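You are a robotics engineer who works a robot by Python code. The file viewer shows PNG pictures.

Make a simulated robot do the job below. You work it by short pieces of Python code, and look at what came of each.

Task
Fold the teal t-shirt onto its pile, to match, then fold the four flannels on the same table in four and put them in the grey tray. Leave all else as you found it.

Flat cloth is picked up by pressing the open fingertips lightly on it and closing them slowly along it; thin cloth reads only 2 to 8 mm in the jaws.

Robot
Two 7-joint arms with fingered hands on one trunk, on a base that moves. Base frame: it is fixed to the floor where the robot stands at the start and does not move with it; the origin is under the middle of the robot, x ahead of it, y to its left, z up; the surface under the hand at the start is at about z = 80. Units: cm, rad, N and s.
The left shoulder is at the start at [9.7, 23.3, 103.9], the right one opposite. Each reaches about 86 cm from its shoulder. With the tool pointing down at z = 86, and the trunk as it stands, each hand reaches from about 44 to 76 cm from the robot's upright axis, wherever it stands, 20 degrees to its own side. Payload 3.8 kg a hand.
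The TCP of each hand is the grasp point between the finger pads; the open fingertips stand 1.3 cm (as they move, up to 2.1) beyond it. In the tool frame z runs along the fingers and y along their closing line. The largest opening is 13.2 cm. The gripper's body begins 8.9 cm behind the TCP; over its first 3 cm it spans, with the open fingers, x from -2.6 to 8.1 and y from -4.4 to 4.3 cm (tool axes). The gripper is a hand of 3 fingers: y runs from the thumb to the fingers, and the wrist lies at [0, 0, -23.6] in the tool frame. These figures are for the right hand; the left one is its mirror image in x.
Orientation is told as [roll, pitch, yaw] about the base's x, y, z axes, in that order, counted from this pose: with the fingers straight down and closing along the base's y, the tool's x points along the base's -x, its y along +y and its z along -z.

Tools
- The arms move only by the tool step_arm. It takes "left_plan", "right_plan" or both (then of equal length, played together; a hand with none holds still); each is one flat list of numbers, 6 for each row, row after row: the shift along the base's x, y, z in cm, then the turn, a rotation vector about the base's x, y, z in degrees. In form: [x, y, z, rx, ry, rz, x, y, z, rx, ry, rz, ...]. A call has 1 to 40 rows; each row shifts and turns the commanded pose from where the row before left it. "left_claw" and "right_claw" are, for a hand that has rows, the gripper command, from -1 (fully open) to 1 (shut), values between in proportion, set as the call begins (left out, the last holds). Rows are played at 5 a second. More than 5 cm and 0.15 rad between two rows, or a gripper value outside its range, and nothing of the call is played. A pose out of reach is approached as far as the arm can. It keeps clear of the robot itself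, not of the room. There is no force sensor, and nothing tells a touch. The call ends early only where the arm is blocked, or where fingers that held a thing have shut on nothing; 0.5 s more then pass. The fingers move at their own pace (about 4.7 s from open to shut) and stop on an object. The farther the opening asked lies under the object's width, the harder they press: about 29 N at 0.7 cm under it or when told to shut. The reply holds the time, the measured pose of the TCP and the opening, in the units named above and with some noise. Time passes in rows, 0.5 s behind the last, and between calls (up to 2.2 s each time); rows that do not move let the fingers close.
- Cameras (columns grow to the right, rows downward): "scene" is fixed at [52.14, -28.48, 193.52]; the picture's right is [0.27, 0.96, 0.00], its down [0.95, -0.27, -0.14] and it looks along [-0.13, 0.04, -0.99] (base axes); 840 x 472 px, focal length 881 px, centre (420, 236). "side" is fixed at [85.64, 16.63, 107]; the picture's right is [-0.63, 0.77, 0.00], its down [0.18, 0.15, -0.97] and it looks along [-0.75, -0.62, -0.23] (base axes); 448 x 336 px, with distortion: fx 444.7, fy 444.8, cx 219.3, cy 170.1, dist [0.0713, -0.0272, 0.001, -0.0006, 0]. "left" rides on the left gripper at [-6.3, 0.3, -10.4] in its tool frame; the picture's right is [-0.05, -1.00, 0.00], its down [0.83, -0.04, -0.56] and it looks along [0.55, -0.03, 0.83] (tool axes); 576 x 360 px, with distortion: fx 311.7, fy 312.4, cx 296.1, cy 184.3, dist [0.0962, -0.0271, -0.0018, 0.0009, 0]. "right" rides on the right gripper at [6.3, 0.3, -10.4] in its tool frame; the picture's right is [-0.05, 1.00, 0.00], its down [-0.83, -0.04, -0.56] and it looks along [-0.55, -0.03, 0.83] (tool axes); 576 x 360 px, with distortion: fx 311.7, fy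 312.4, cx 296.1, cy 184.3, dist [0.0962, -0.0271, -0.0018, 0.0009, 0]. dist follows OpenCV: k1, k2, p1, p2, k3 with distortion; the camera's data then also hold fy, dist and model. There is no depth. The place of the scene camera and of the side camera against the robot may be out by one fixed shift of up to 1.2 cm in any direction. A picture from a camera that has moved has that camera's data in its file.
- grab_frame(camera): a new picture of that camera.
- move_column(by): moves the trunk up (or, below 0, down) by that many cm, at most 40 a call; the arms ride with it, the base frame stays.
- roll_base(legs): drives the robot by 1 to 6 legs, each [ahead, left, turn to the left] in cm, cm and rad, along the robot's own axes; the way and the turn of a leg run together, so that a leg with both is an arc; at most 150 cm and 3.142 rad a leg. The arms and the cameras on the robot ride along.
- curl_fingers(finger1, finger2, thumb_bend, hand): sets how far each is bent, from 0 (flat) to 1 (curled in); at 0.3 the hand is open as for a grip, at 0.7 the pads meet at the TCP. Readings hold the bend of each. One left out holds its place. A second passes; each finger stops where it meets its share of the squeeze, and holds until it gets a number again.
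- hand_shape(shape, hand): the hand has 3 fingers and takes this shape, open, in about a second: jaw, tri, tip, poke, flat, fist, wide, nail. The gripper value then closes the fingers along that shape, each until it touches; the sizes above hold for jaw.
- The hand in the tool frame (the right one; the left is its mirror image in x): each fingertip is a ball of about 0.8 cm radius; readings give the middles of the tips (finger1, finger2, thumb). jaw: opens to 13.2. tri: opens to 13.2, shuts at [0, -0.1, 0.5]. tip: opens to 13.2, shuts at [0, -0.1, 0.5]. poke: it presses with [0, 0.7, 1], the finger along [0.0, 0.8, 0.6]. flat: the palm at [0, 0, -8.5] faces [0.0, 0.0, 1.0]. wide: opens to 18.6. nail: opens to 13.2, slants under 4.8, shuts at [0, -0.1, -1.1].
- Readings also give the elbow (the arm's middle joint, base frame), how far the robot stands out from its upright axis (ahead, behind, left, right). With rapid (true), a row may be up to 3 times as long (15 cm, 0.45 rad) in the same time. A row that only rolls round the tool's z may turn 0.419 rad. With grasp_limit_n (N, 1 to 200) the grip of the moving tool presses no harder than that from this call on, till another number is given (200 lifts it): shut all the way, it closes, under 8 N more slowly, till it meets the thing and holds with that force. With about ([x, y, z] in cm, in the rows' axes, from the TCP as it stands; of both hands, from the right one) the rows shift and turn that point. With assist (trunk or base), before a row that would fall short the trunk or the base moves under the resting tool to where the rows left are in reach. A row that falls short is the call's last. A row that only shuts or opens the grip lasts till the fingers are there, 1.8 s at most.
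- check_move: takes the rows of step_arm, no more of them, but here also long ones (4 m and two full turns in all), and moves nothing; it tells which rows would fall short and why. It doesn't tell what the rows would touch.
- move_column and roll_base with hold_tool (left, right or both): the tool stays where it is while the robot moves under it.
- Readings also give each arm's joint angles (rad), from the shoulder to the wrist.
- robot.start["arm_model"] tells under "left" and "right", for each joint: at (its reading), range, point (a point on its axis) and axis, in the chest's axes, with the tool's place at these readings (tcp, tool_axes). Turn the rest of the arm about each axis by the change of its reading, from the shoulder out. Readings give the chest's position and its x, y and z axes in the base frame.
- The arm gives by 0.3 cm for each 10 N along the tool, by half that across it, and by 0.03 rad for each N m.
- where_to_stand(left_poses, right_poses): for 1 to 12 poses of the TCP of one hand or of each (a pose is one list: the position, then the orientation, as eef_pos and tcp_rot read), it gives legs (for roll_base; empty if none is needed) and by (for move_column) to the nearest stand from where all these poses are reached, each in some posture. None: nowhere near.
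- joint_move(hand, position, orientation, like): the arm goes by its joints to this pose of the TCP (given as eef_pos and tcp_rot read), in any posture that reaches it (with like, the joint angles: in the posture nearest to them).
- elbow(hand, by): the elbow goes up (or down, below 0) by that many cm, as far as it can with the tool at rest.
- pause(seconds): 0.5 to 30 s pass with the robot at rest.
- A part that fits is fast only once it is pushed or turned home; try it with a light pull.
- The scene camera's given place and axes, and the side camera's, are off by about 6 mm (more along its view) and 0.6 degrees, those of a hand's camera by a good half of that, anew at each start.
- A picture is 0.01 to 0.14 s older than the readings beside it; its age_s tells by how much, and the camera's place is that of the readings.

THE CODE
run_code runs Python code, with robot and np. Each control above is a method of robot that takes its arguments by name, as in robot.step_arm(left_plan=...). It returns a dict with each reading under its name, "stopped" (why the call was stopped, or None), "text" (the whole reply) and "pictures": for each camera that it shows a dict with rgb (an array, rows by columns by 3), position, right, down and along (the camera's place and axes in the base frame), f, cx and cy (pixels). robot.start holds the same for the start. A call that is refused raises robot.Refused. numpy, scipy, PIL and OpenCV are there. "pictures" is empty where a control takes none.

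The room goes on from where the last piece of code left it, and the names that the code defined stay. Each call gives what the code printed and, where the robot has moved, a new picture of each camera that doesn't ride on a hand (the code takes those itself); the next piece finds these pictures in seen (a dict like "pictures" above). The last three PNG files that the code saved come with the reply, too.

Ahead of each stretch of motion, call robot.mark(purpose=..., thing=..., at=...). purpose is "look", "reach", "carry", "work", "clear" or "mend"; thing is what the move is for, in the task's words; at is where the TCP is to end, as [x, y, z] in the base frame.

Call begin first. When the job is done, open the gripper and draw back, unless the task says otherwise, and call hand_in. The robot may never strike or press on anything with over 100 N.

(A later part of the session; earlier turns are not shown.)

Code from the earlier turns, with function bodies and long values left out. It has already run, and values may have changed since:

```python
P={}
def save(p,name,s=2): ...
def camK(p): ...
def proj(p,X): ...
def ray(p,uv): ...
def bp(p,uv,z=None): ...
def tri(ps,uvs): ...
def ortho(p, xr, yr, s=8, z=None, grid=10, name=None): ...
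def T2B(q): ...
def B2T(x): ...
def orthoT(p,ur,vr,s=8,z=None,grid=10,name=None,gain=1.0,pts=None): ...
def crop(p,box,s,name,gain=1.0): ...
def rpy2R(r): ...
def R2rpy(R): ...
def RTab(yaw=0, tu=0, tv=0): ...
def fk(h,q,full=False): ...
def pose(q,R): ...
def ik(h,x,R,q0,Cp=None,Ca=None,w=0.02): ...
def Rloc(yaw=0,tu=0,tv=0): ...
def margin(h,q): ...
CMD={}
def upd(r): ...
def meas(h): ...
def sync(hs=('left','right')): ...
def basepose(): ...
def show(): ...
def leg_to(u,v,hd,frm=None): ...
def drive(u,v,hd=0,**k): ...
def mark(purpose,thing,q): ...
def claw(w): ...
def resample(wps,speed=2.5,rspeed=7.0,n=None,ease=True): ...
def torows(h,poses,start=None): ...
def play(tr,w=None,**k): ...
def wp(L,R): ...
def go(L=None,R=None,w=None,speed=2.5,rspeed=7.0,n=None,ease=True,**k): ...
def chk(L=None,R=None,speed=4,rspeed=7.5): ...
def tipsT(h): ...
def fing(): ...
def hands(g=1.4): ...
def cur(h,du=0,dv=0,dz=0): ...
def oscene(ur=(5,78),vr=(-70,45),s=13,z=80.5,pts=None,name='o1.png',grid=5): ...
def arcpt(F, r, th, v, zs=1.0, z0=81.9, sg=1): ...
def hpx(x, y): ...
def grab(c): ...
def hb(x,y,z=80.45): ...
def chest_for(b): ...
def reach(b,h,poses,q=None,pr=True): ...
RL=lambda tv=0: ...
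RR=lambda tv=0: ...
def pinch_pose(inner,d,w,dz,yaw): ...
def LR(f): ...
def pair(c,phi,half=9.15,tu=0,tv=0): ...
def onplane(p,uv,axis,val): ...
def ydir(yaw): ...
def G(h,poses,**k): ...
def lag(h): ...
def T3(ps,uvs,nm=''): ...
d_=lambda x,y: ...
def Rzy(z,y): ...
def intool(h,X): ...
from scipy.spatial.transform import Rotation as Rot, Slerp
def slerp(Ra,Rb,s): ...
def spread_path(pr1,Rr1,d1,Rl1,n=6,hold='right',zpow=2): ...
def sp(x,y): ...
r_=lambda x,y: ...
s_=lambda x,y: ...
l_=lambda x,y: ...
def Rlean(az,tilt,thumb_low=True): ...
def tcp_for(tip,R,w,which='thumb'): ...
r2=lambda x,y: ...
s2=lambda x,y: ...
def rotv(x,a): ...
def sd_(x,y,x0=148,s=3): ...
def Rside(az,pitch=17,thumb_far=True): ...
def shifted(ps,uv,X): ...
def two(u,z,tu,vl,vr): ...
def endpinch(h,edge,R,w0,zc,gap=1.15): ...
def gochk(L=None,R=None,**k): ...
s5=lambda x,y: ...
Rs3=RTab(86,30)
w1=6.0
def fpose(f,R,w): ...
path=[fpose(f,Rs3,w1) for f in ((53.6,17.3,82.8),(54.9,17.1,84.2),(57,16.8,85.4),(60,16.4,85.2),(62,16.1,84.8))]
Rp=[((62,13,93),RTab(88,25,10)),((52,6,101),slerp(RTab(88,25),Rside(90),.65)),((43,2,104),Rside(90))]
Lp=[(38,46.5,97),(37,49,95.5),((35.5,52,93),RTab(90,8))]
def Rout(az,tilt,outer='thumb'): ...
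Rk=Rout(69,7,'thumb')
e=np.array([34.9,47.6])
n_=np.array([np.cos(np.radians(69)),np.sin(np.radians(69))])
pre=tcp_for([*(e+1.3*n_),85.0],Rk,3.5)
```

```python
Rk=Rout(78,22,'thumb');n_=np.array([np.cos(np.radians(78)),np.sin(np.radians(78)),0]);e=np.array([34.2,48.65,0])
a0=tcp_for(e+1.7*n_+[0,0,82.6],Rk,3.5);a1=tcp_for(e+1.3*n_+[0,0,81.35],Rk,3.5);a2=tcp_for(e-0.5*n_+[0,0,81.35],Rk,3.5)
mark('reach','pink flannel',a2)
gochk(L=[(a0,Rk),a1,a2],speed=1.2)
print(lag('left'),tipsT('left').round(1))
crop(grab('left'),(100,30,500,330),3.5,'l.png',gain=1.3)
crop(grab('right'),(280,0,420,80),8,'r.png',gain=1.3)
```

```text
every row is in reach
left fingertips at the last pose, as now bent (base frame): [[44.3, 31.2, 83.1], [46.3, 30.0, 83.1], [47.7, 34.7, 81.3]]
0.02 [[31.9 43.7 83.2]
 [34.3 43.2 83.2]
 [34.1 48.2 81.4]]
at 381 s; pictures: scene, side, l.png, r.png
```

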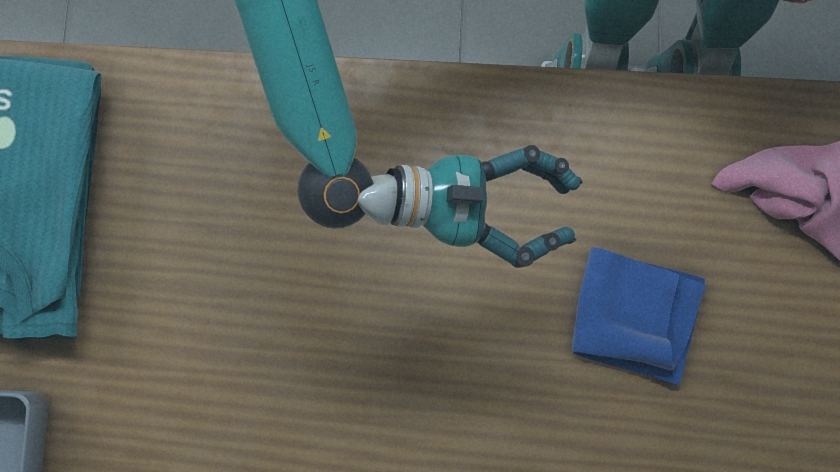

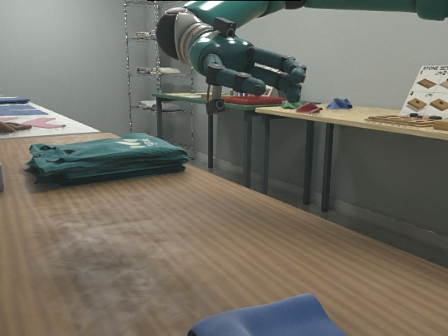

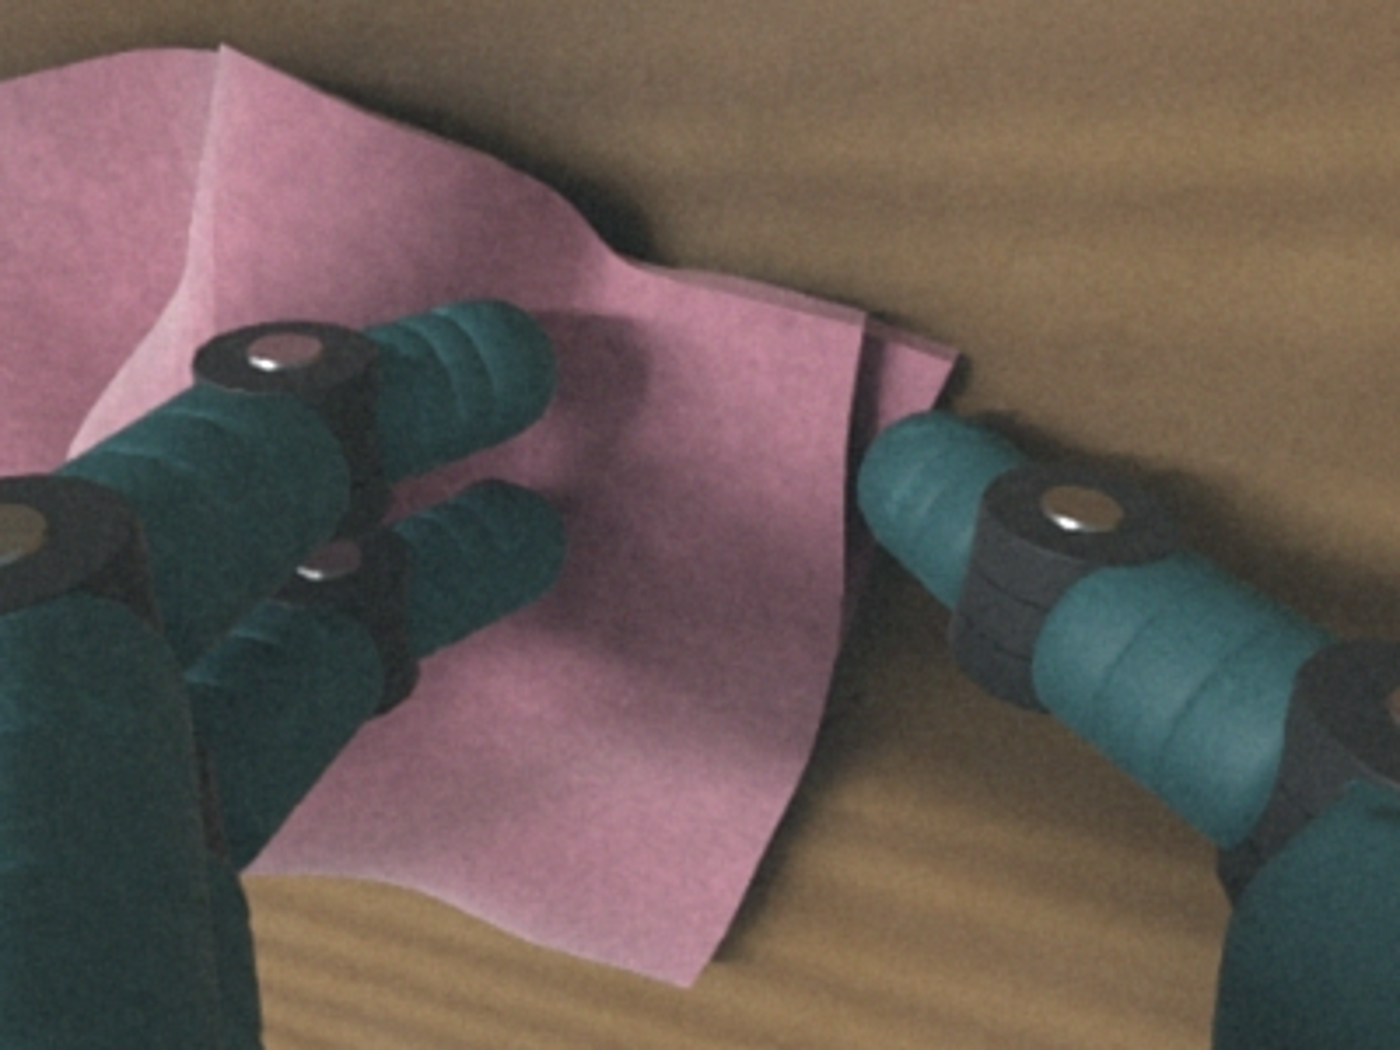

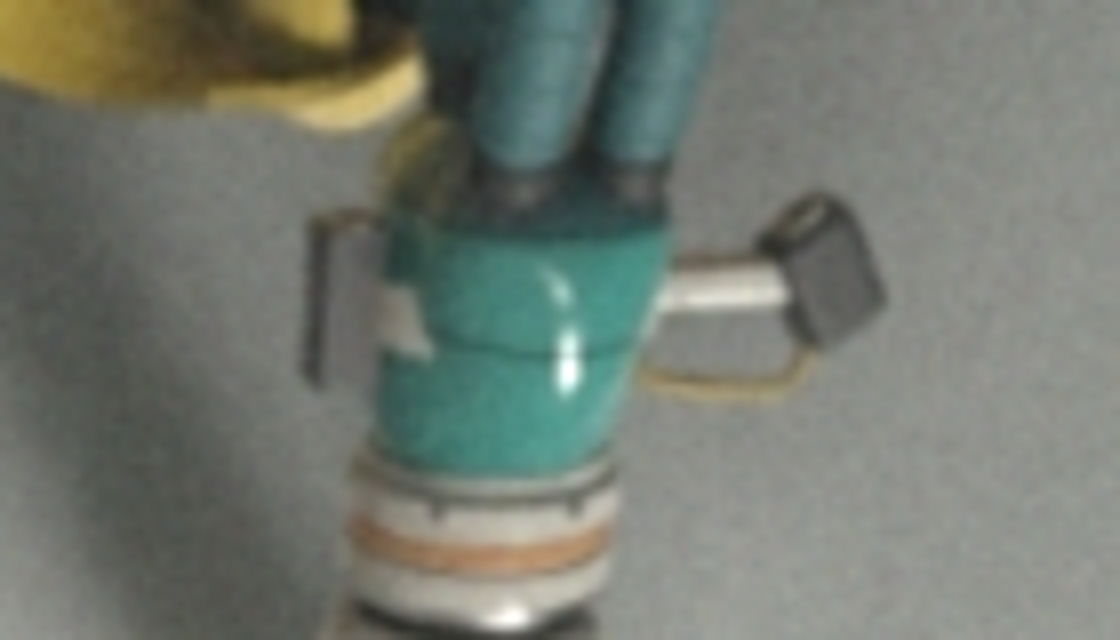

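```python
a3=tcp_for(e-1.7*n_+[0,0,81.35],Rk,0)
gochk(L=[a3],w=0,n=7,ease=False)
print(lag('left'),tipsT('left').round(1))
crop(grab('left'),(100,30,500,330),3.5,'l.png',gain=1.3)
```

```text
every row is in reach
left fingertips at the last pose, as now bent (base frame): [[44.5, 31.5, 82.5], [46.6, 30.3, 82.5], [48.0, 35.0, 80.7]]
0.13 [[32.3 45.3 82.1]
 [34.6 45.  81.9]
 [33.9 47.1 81.4]]
at 383 s; pictures: scene, side, l.png
```

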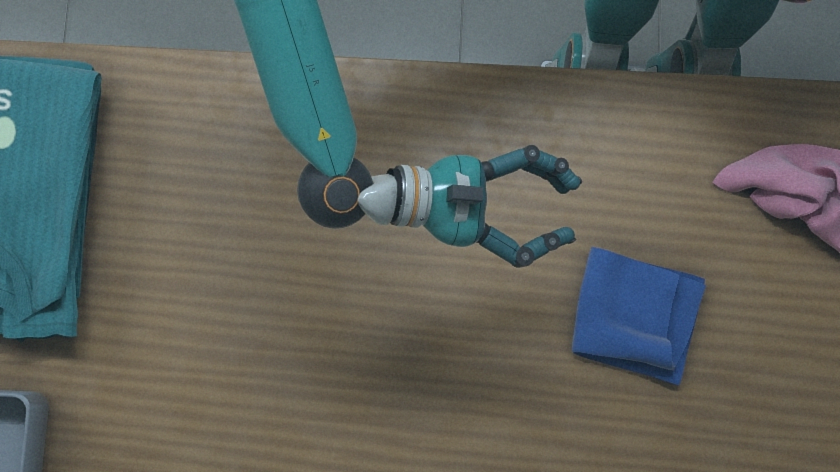

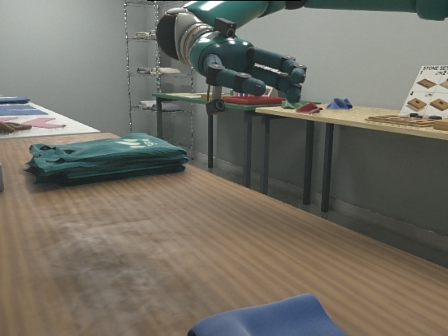

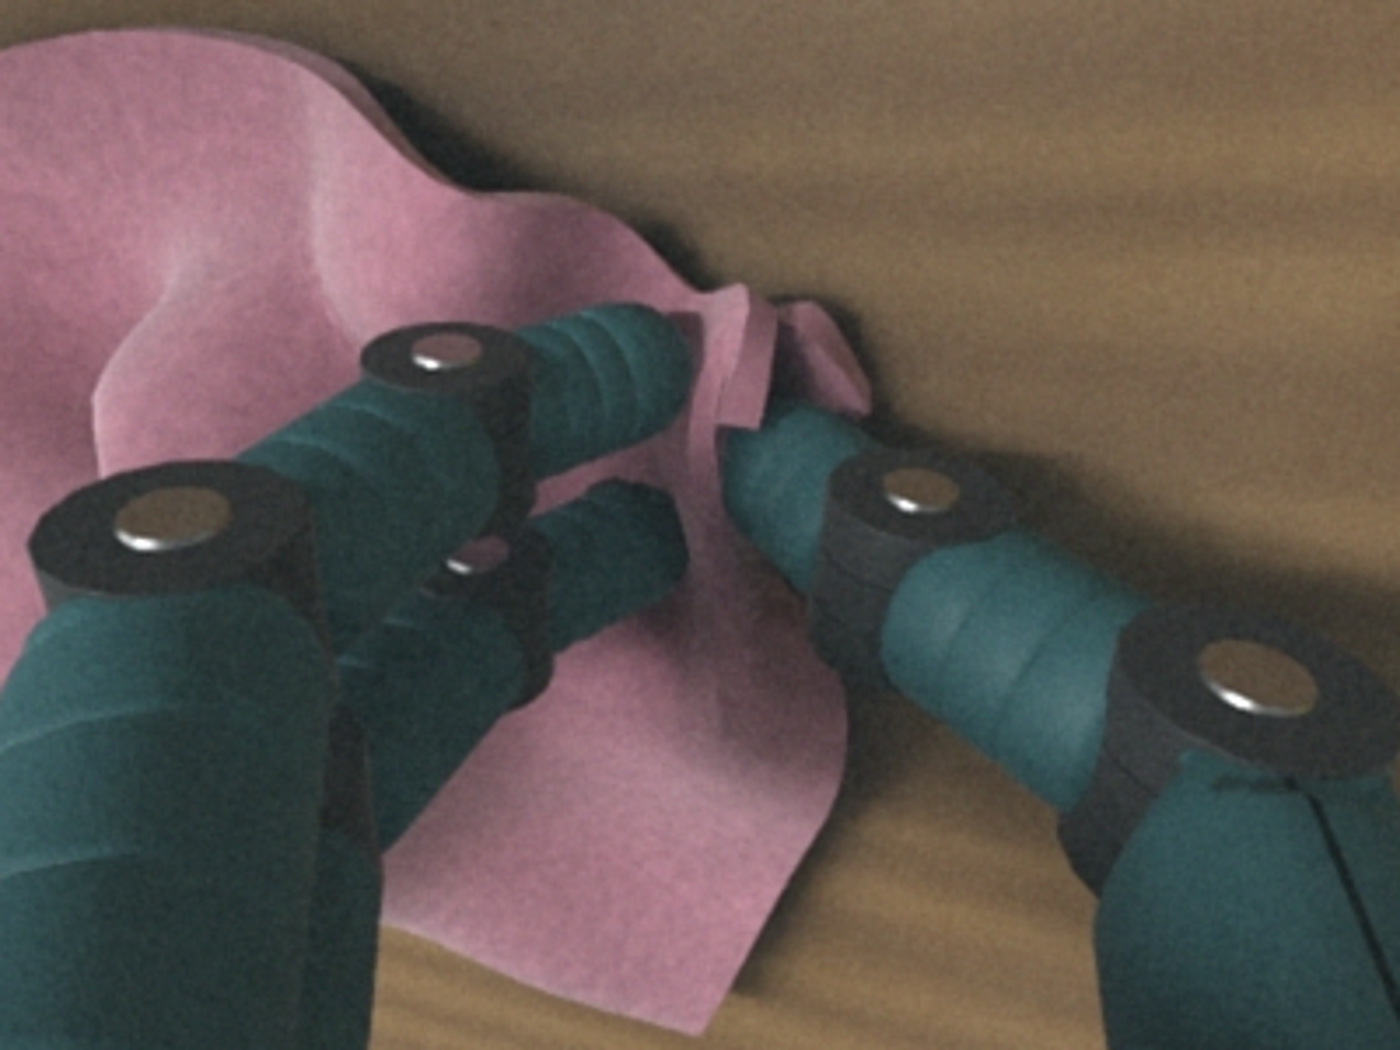

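```python
Lp=[((34.5,45,90),RTab(160,0,-14)),((38,38,112),RTab(130,0,-3)),((41,31,123),RTab(103,0,7)),((43,24.5,126.5),RTab(90,0,15))]
mark('carry','pink flannel',Lp[-1][0])
gochk(L=Lp,speed=3.2,rspeed=7)
show();hands()
crop(grab('scene'),(560,100,840,380),4,'scene.png',gain=1.3)
```

```text
every row is in reach
left fingertips at the last pose, as now bent (base frame): [[48.0, 10.9, 126.3], [47.5, 8.6, 125.6], [49.3, 9.2, 126.0]]
left [ 42.95  24.4  126.5 ] cmd [ 43.   24.5 126.5] z [ 0.    0.26 -0.97] y [-1. -0. -0.] w 0.0 q [ 2.54  0.35 -1.7   0.86 -0.87  1.98  0.97]
right [ 43.13   2.1  104.  ] cmd [ 43.   2. 104.] z [ 0.    0.96 -0.29] y [-1. -0. -0.] w 3.6 q [ 1.24  1.6  -1.36  1.65 -0.04  1.17 -0.3 ]
base [ 0.5 27.3  0.4] t 387.3 chest [8.26, 25.99, 117.27]
at 389 s; pictures: scene, side, hands.png, scene.png
```

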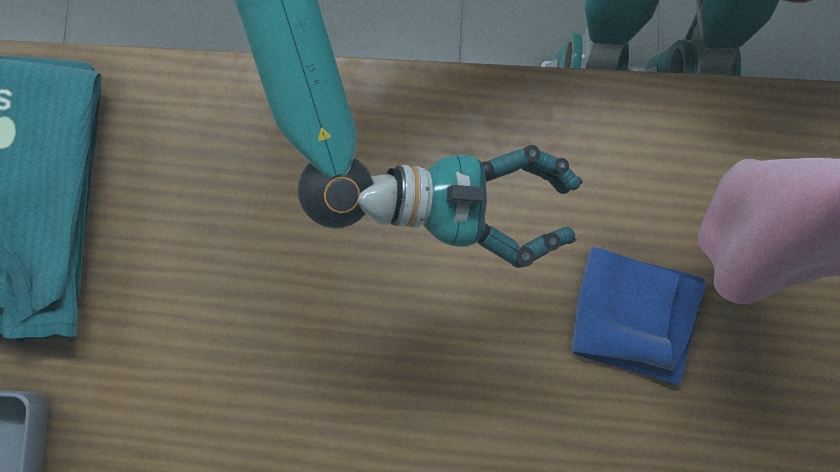

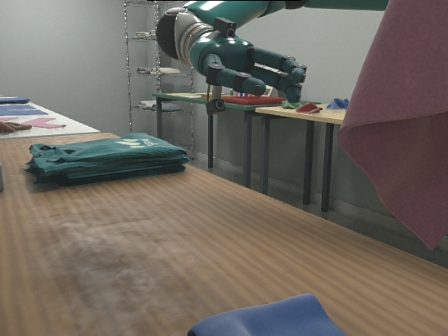

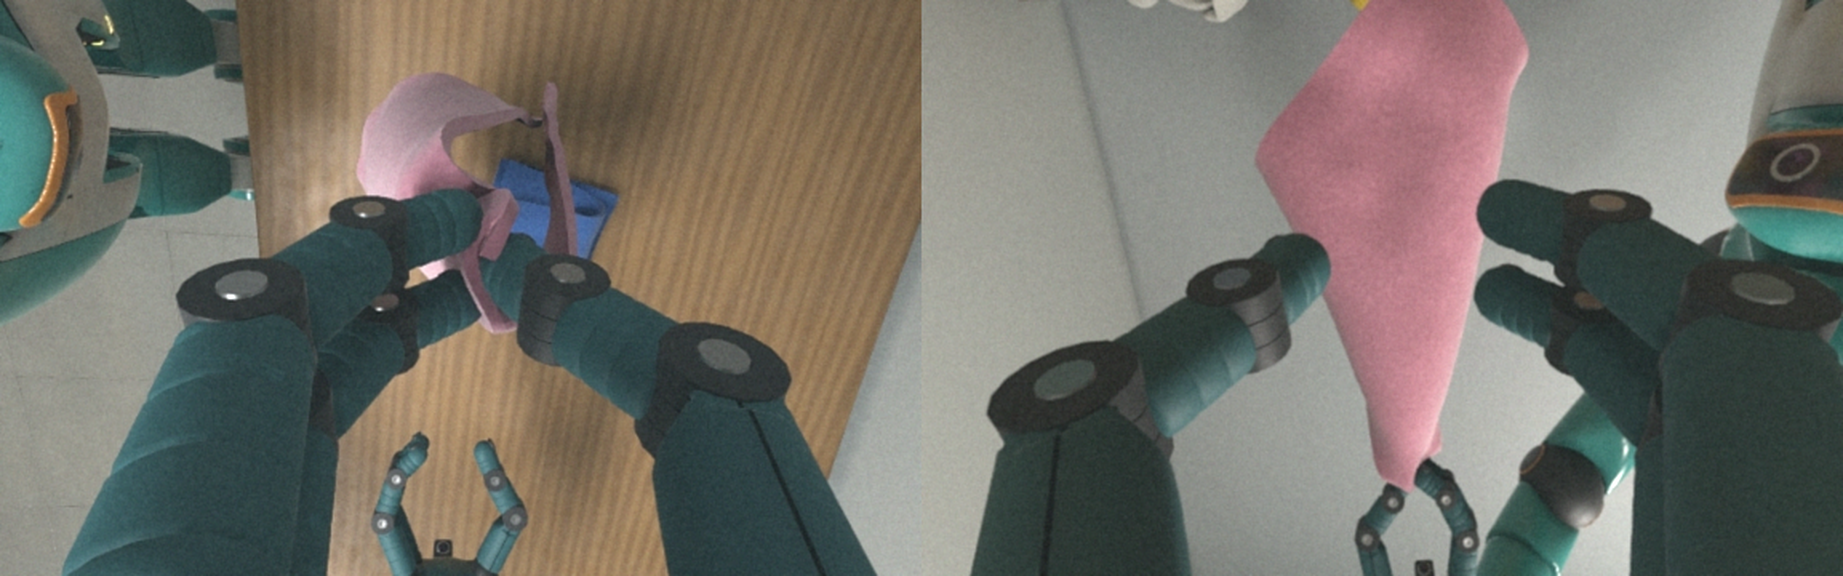

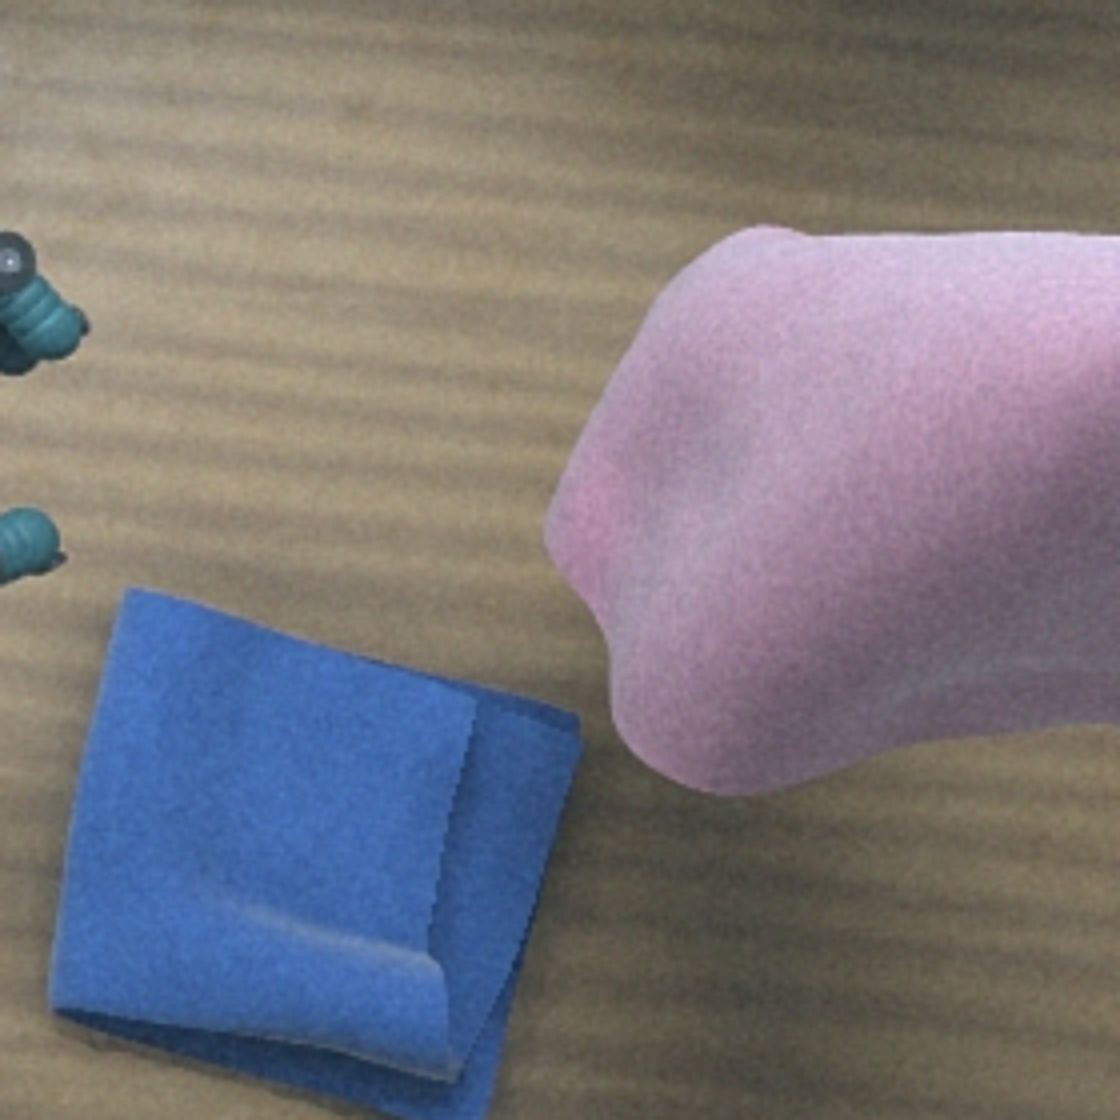

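```python
pl=grab('left');crop(pl,(210,30,400,230),6,'l.png',gain=1.3)
def ondist(p,uv,g,L):
    c,v=ray(p,uv);c=B2T(c);v=B2T(v[0]);v/=np.linalg.norm(v);b=(c-g)@v;t=-b+np.sqrt(b*b-((c-g)@(c-g)-L*L));return c+t*v
g=meas('left')[0]
for xy in ((550,85),(535,122),(562,180),(568,245)):
    print(xy,(ondist(pl,hpx(*xy)[1],g,25.5)-g).round(1),(ondist(pl,hpx(*xy)[1],g,18)-g).round(1))
crop(grab('side'),(300,0,448,270),4,'side.png',gain=1.6)
```

```text
(550, 85) [  5.1   6.  -24.2] [  3.9   5.5 -16.7]
(535, 122) [  4.4   3.7 -24.8] [  3.4   3.7 -17.3]
(562, 180) [  6.7   0.  -24.6] [  5.2   0.7 -17.2]
(568, 245) [  7.5  -4.4 -24. ] [  5.9  -2.8 -16.8]
at 392 s; pictures: l.png, side.png
```

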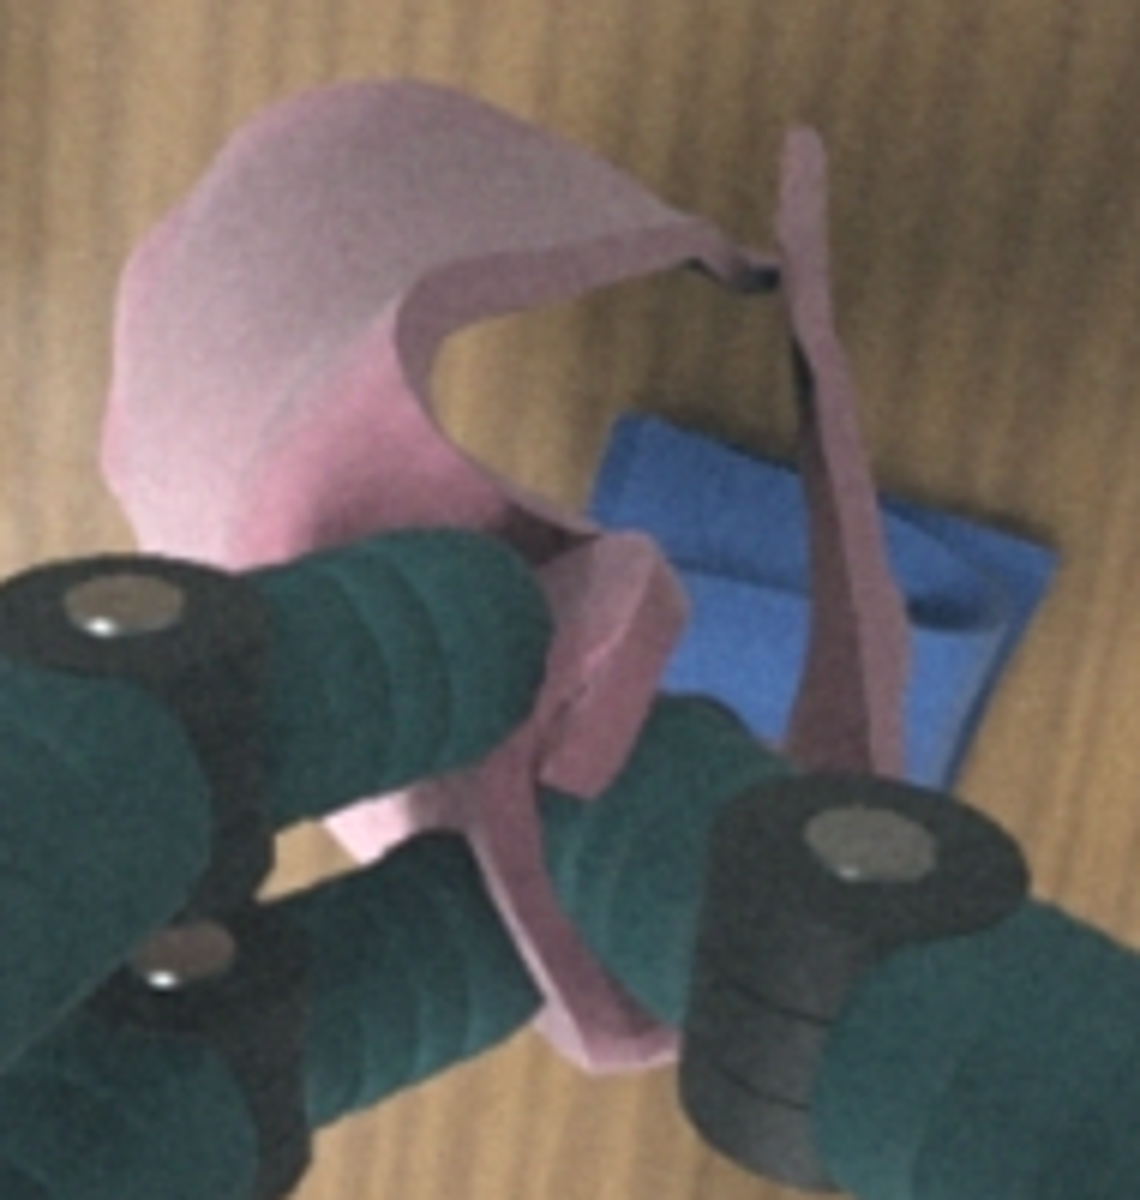

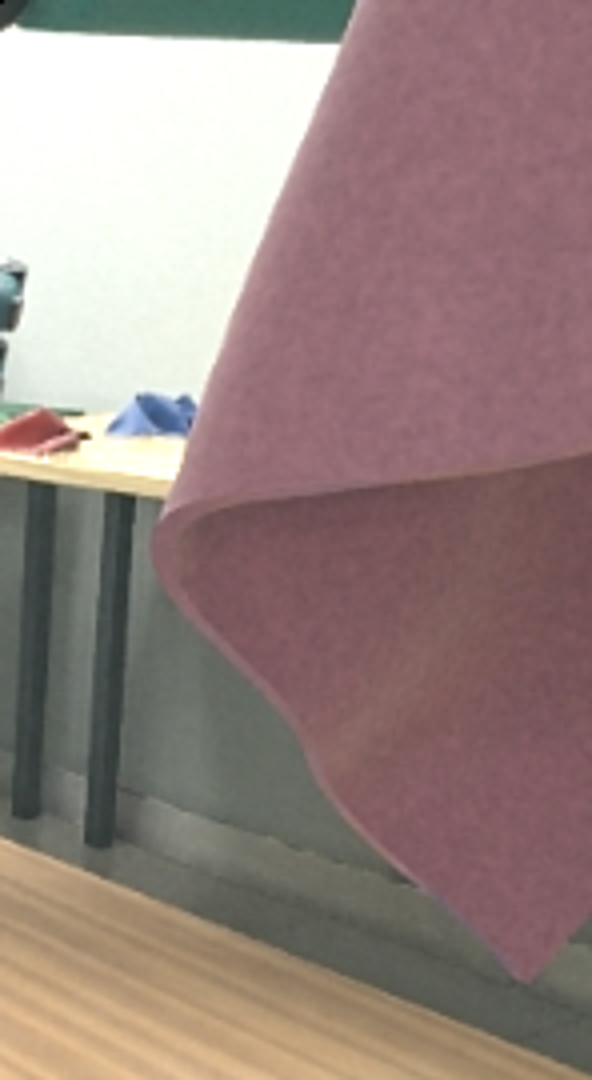

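```python
def Rz(a): return Rot.from_euler('z',a,degrees=True).as_matrix()
RL0=CMD['left'][1]
rel=rotv(np.array([5.0,6.0,-22.8]),-170);Cw=np.array([43,15.5,103.3]);pl1=Cw-rel;print(pl1)
Rgr=Rside(113);pre=Cw-B2T(Rgr@np.array([1.5,0,7.0]));print(pre)
Lp=[((CMD['left'][0]*2+pl1)/3,Rz(-57)@RL0),((CMD['left'][0]+2*pl1)/3,Rz(-113)@RL0),(pl1,Rz(-170)@RL0)]
Rp=[(CMD['right'][0]+(pre-CMD['right'][0])*s,slerp(CMD['right'][1],Rgr,s)) for s in (.3,.65,1)]
mark('work','pink flannel',pl1)
gochk(Lp,Rp,rspeed=7.5)
show();hands()
crop(grab('scene'),(560,100,840,380),4,'scene.png',gain=1.3)
crop(grab('side'),(148,0,448,336),3,'side.png',gain=1.5)
```

```text
[ 46.8821497   22.27708741 126.1       ]
[ 45.44424817   9.74171218 106.78105907]
every row is in reach
left fingertips at the last pose, as now bent (base frame): [[52.3, 4.6, 125.8], [52.4, 6.9, 125.2], [51.0, 6.0, 125.6]]
right fingertips at the last pose, as now bent (base frame): [[43.7, -5.3, 105.5], [43.7, -4.6, 107.8], [49.0, -4.7, 106.7]]
left [ 46.95  22.19 126.01] cmd [ 46.88  22.28 126.1 ] z [ 0.04 -0.25 -0.97] y [ 0.99  0.17 -0.  ] w 0.0 q [ 2.21  0.57 -1.14  1.08 -1.13  1.75 -1.84]
right [ 45.63   9.78 106.78] cmd [ 45.44   9.74 106.78] z [-0.37  0.88 -0.29] y [-0.92 -0.39  0.  ] w 3.6 q [ 1.43  1.22 -1.34  1.31 -0.19  1.51 -0.18]
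base [ 0.5 27.2  0.4] t 397.7 chest [8.23, 25.99, 117.32]
at 400 s; pictures: scene, side, hands.png, scene.png, side.png
```

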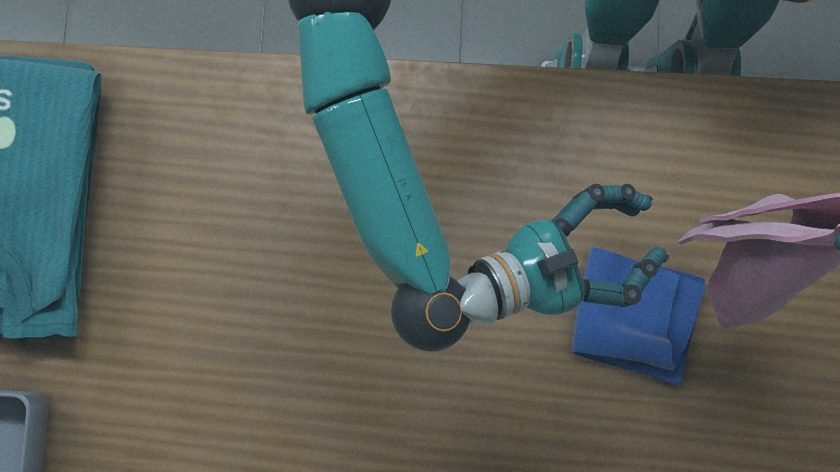

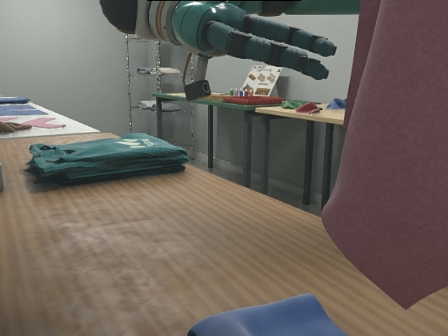

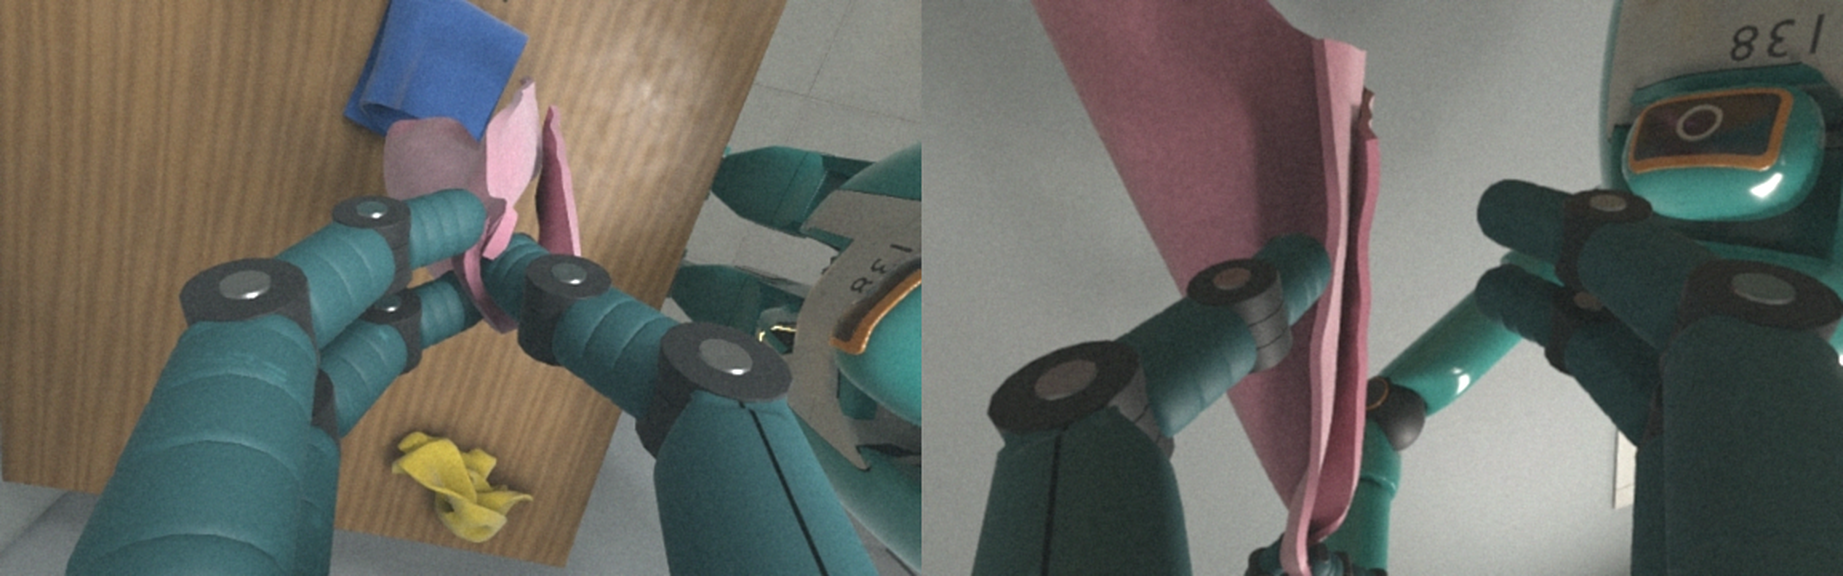

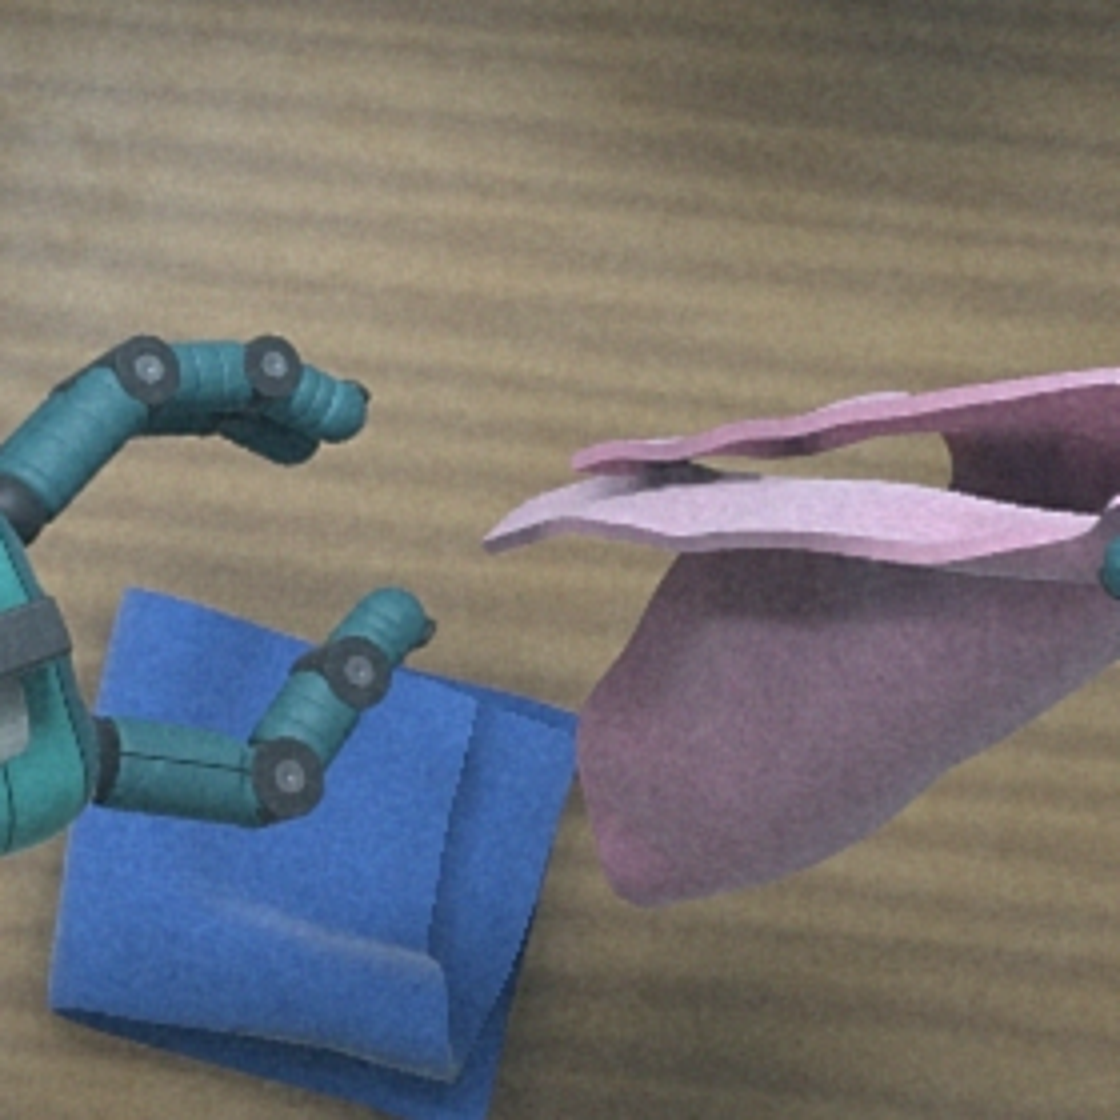

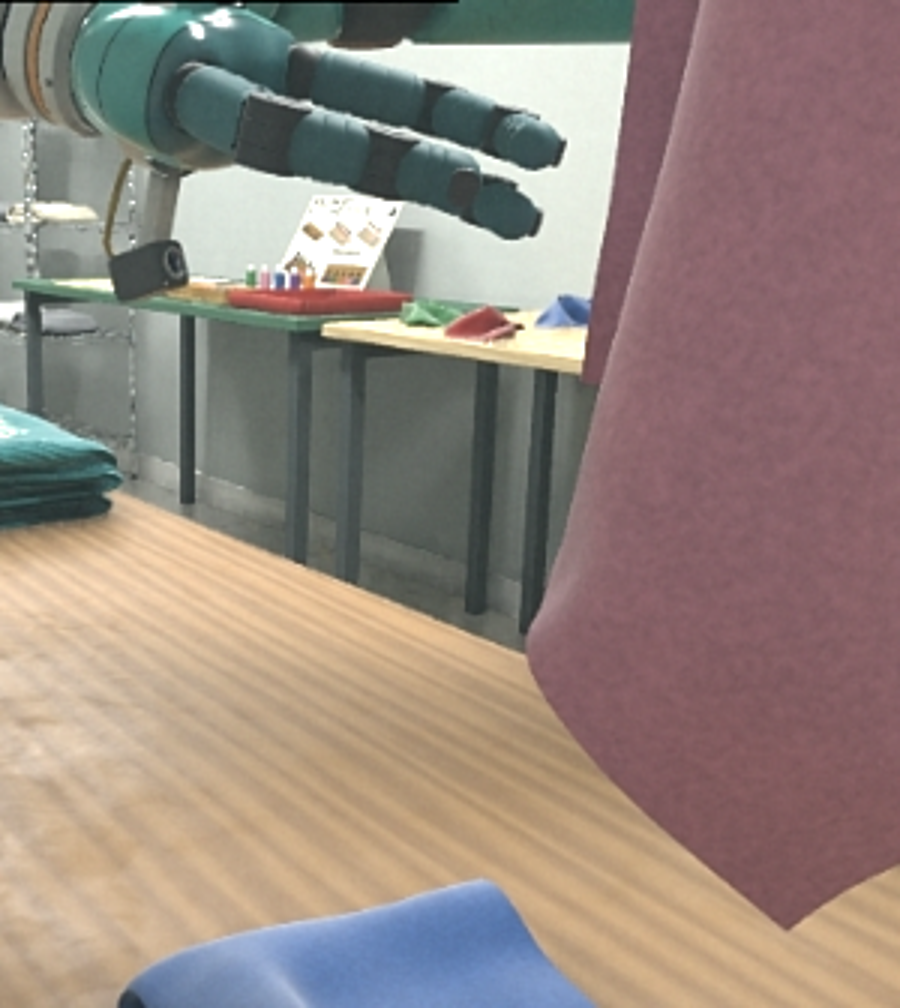

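```python
ps=grab('scene');pr_=grab('right');pl=grab('left');sd=grab('side')
crop(pr_,(200,0,340,150),8,'r.png',gain=1.5);crop(ps,(620,170,780,290),8,'scene.png',gain=1.3)
q=shifted(ps,(560+390/4,100+620/4),tipsT('right')[2])
for nm,us,ur in (('w2',(560+487/4,100+545/4),hpx(1320,38)[1]),('w1',(560+575/4,100+463/4),hpx(1370,138)[1])):
    X=T3([q,pr_],[us,ur],nm);print(intool('right',X),np.linalg.norm(X-meas('left')[0]).round(1))
X=T3([sd,pr_],[sd_(583,381),hpx(1320,38)[1]],'w2 side');print(intool('right',X))
```

```text
shift [ 0.72 -0.75 -0.29]
w2 [ 45.3  15.3 100.8] [0.18 0.18]
[ 4.2 -1.8  6.7] 26.2
w1 [ 43.4  16.7 103.7] [0.15 0.15]
[ 0.9 -0.7  7.9] 23.3
w2 side [ 45.4  15.1 101.2] [0.38 0.38]
[ 3.9 -1.9  6.4]
at 402 s; pictures: r.png, scene.png
```

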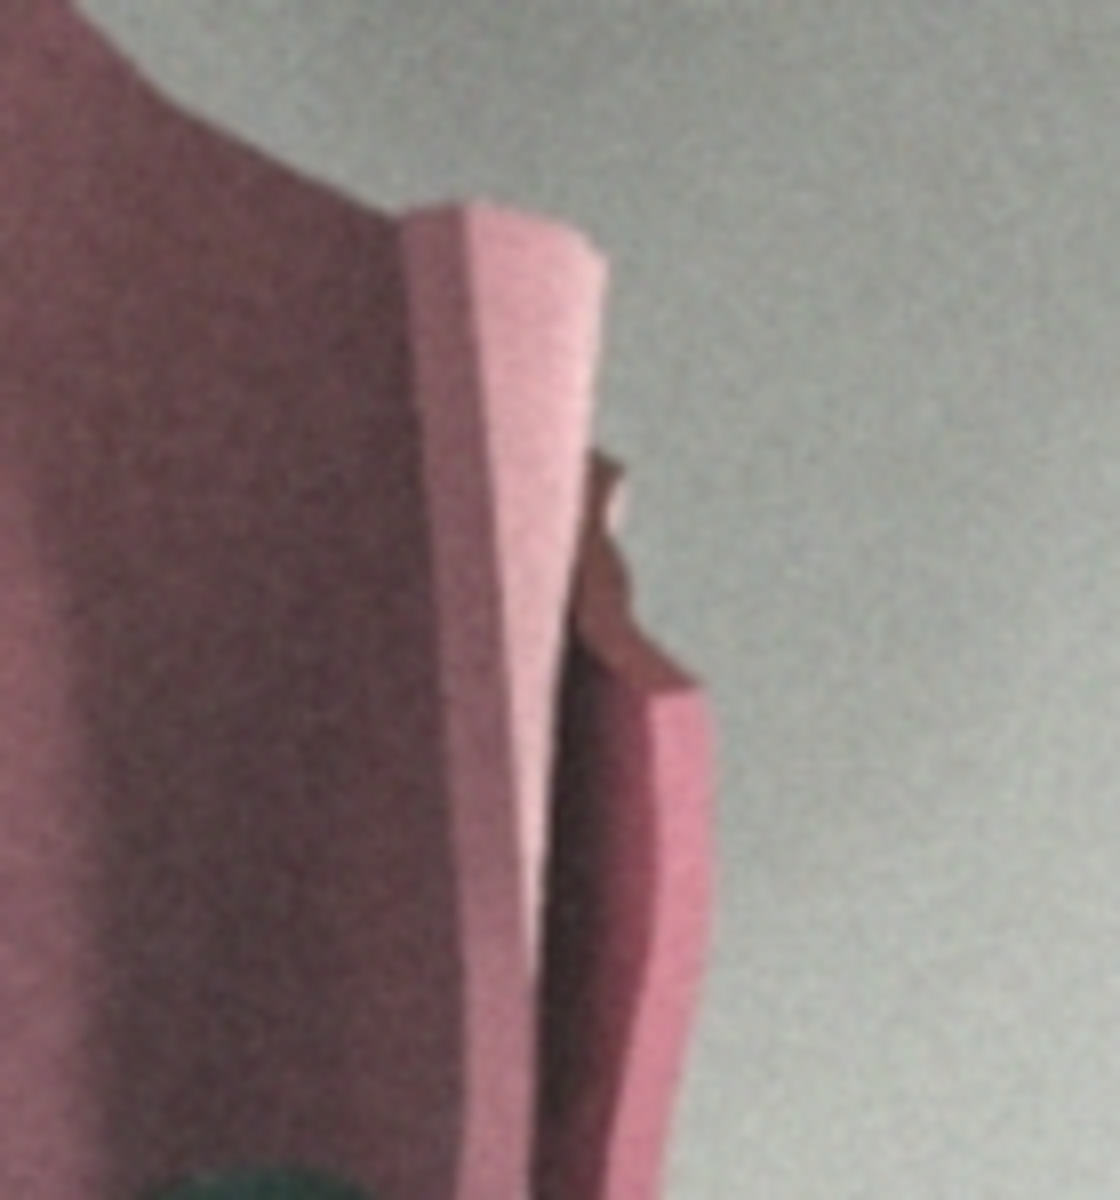

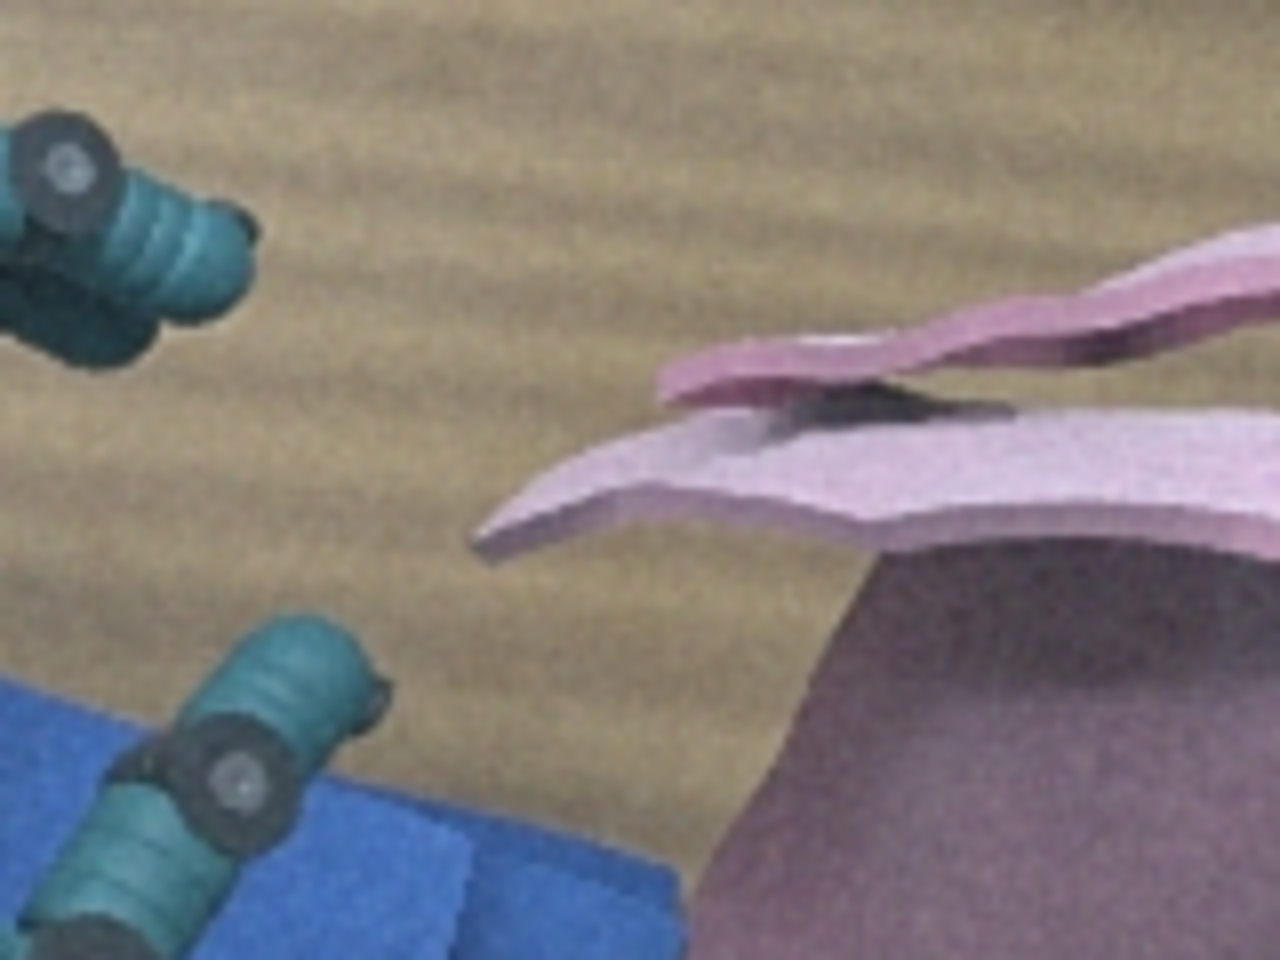

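```python
Rl1=RTab(-85,3,-42)
print(B2T(CMD['left'][1][:,2]),B2T(Rl1[:,2]),B2T(Rl1[:,1]),B2T(Rl1[:,0]))
mark('work','pink flannel',cur('left',0,2,0.5))
gochk(L=[(cur('left',0,2.0,0.5),Rl1)],rspeed=5)
ps=grab('scene');pr_=grab('right')
hands();crop(ps,(620,170,840,330),6,'scene.png',gain=1.3)
```

```text
[ 0.04494346 -0.254887   -0.96592583] [ 0.05233596 -0.66821359 -0.74212637] [ 0.99482945  0.09965567 -0.01957338] [-0.0870363   0.73726478 -0.66997413]
every row is in reach
left fingertips at the last pose, as now bent (base frame): [[52.7, 6.5, 126.9], [52.9, 8.3, 125.3], [51.6, 7.8, 126.2]]
at 405 s; pictures: scene, side, hands.png, scene.png
```

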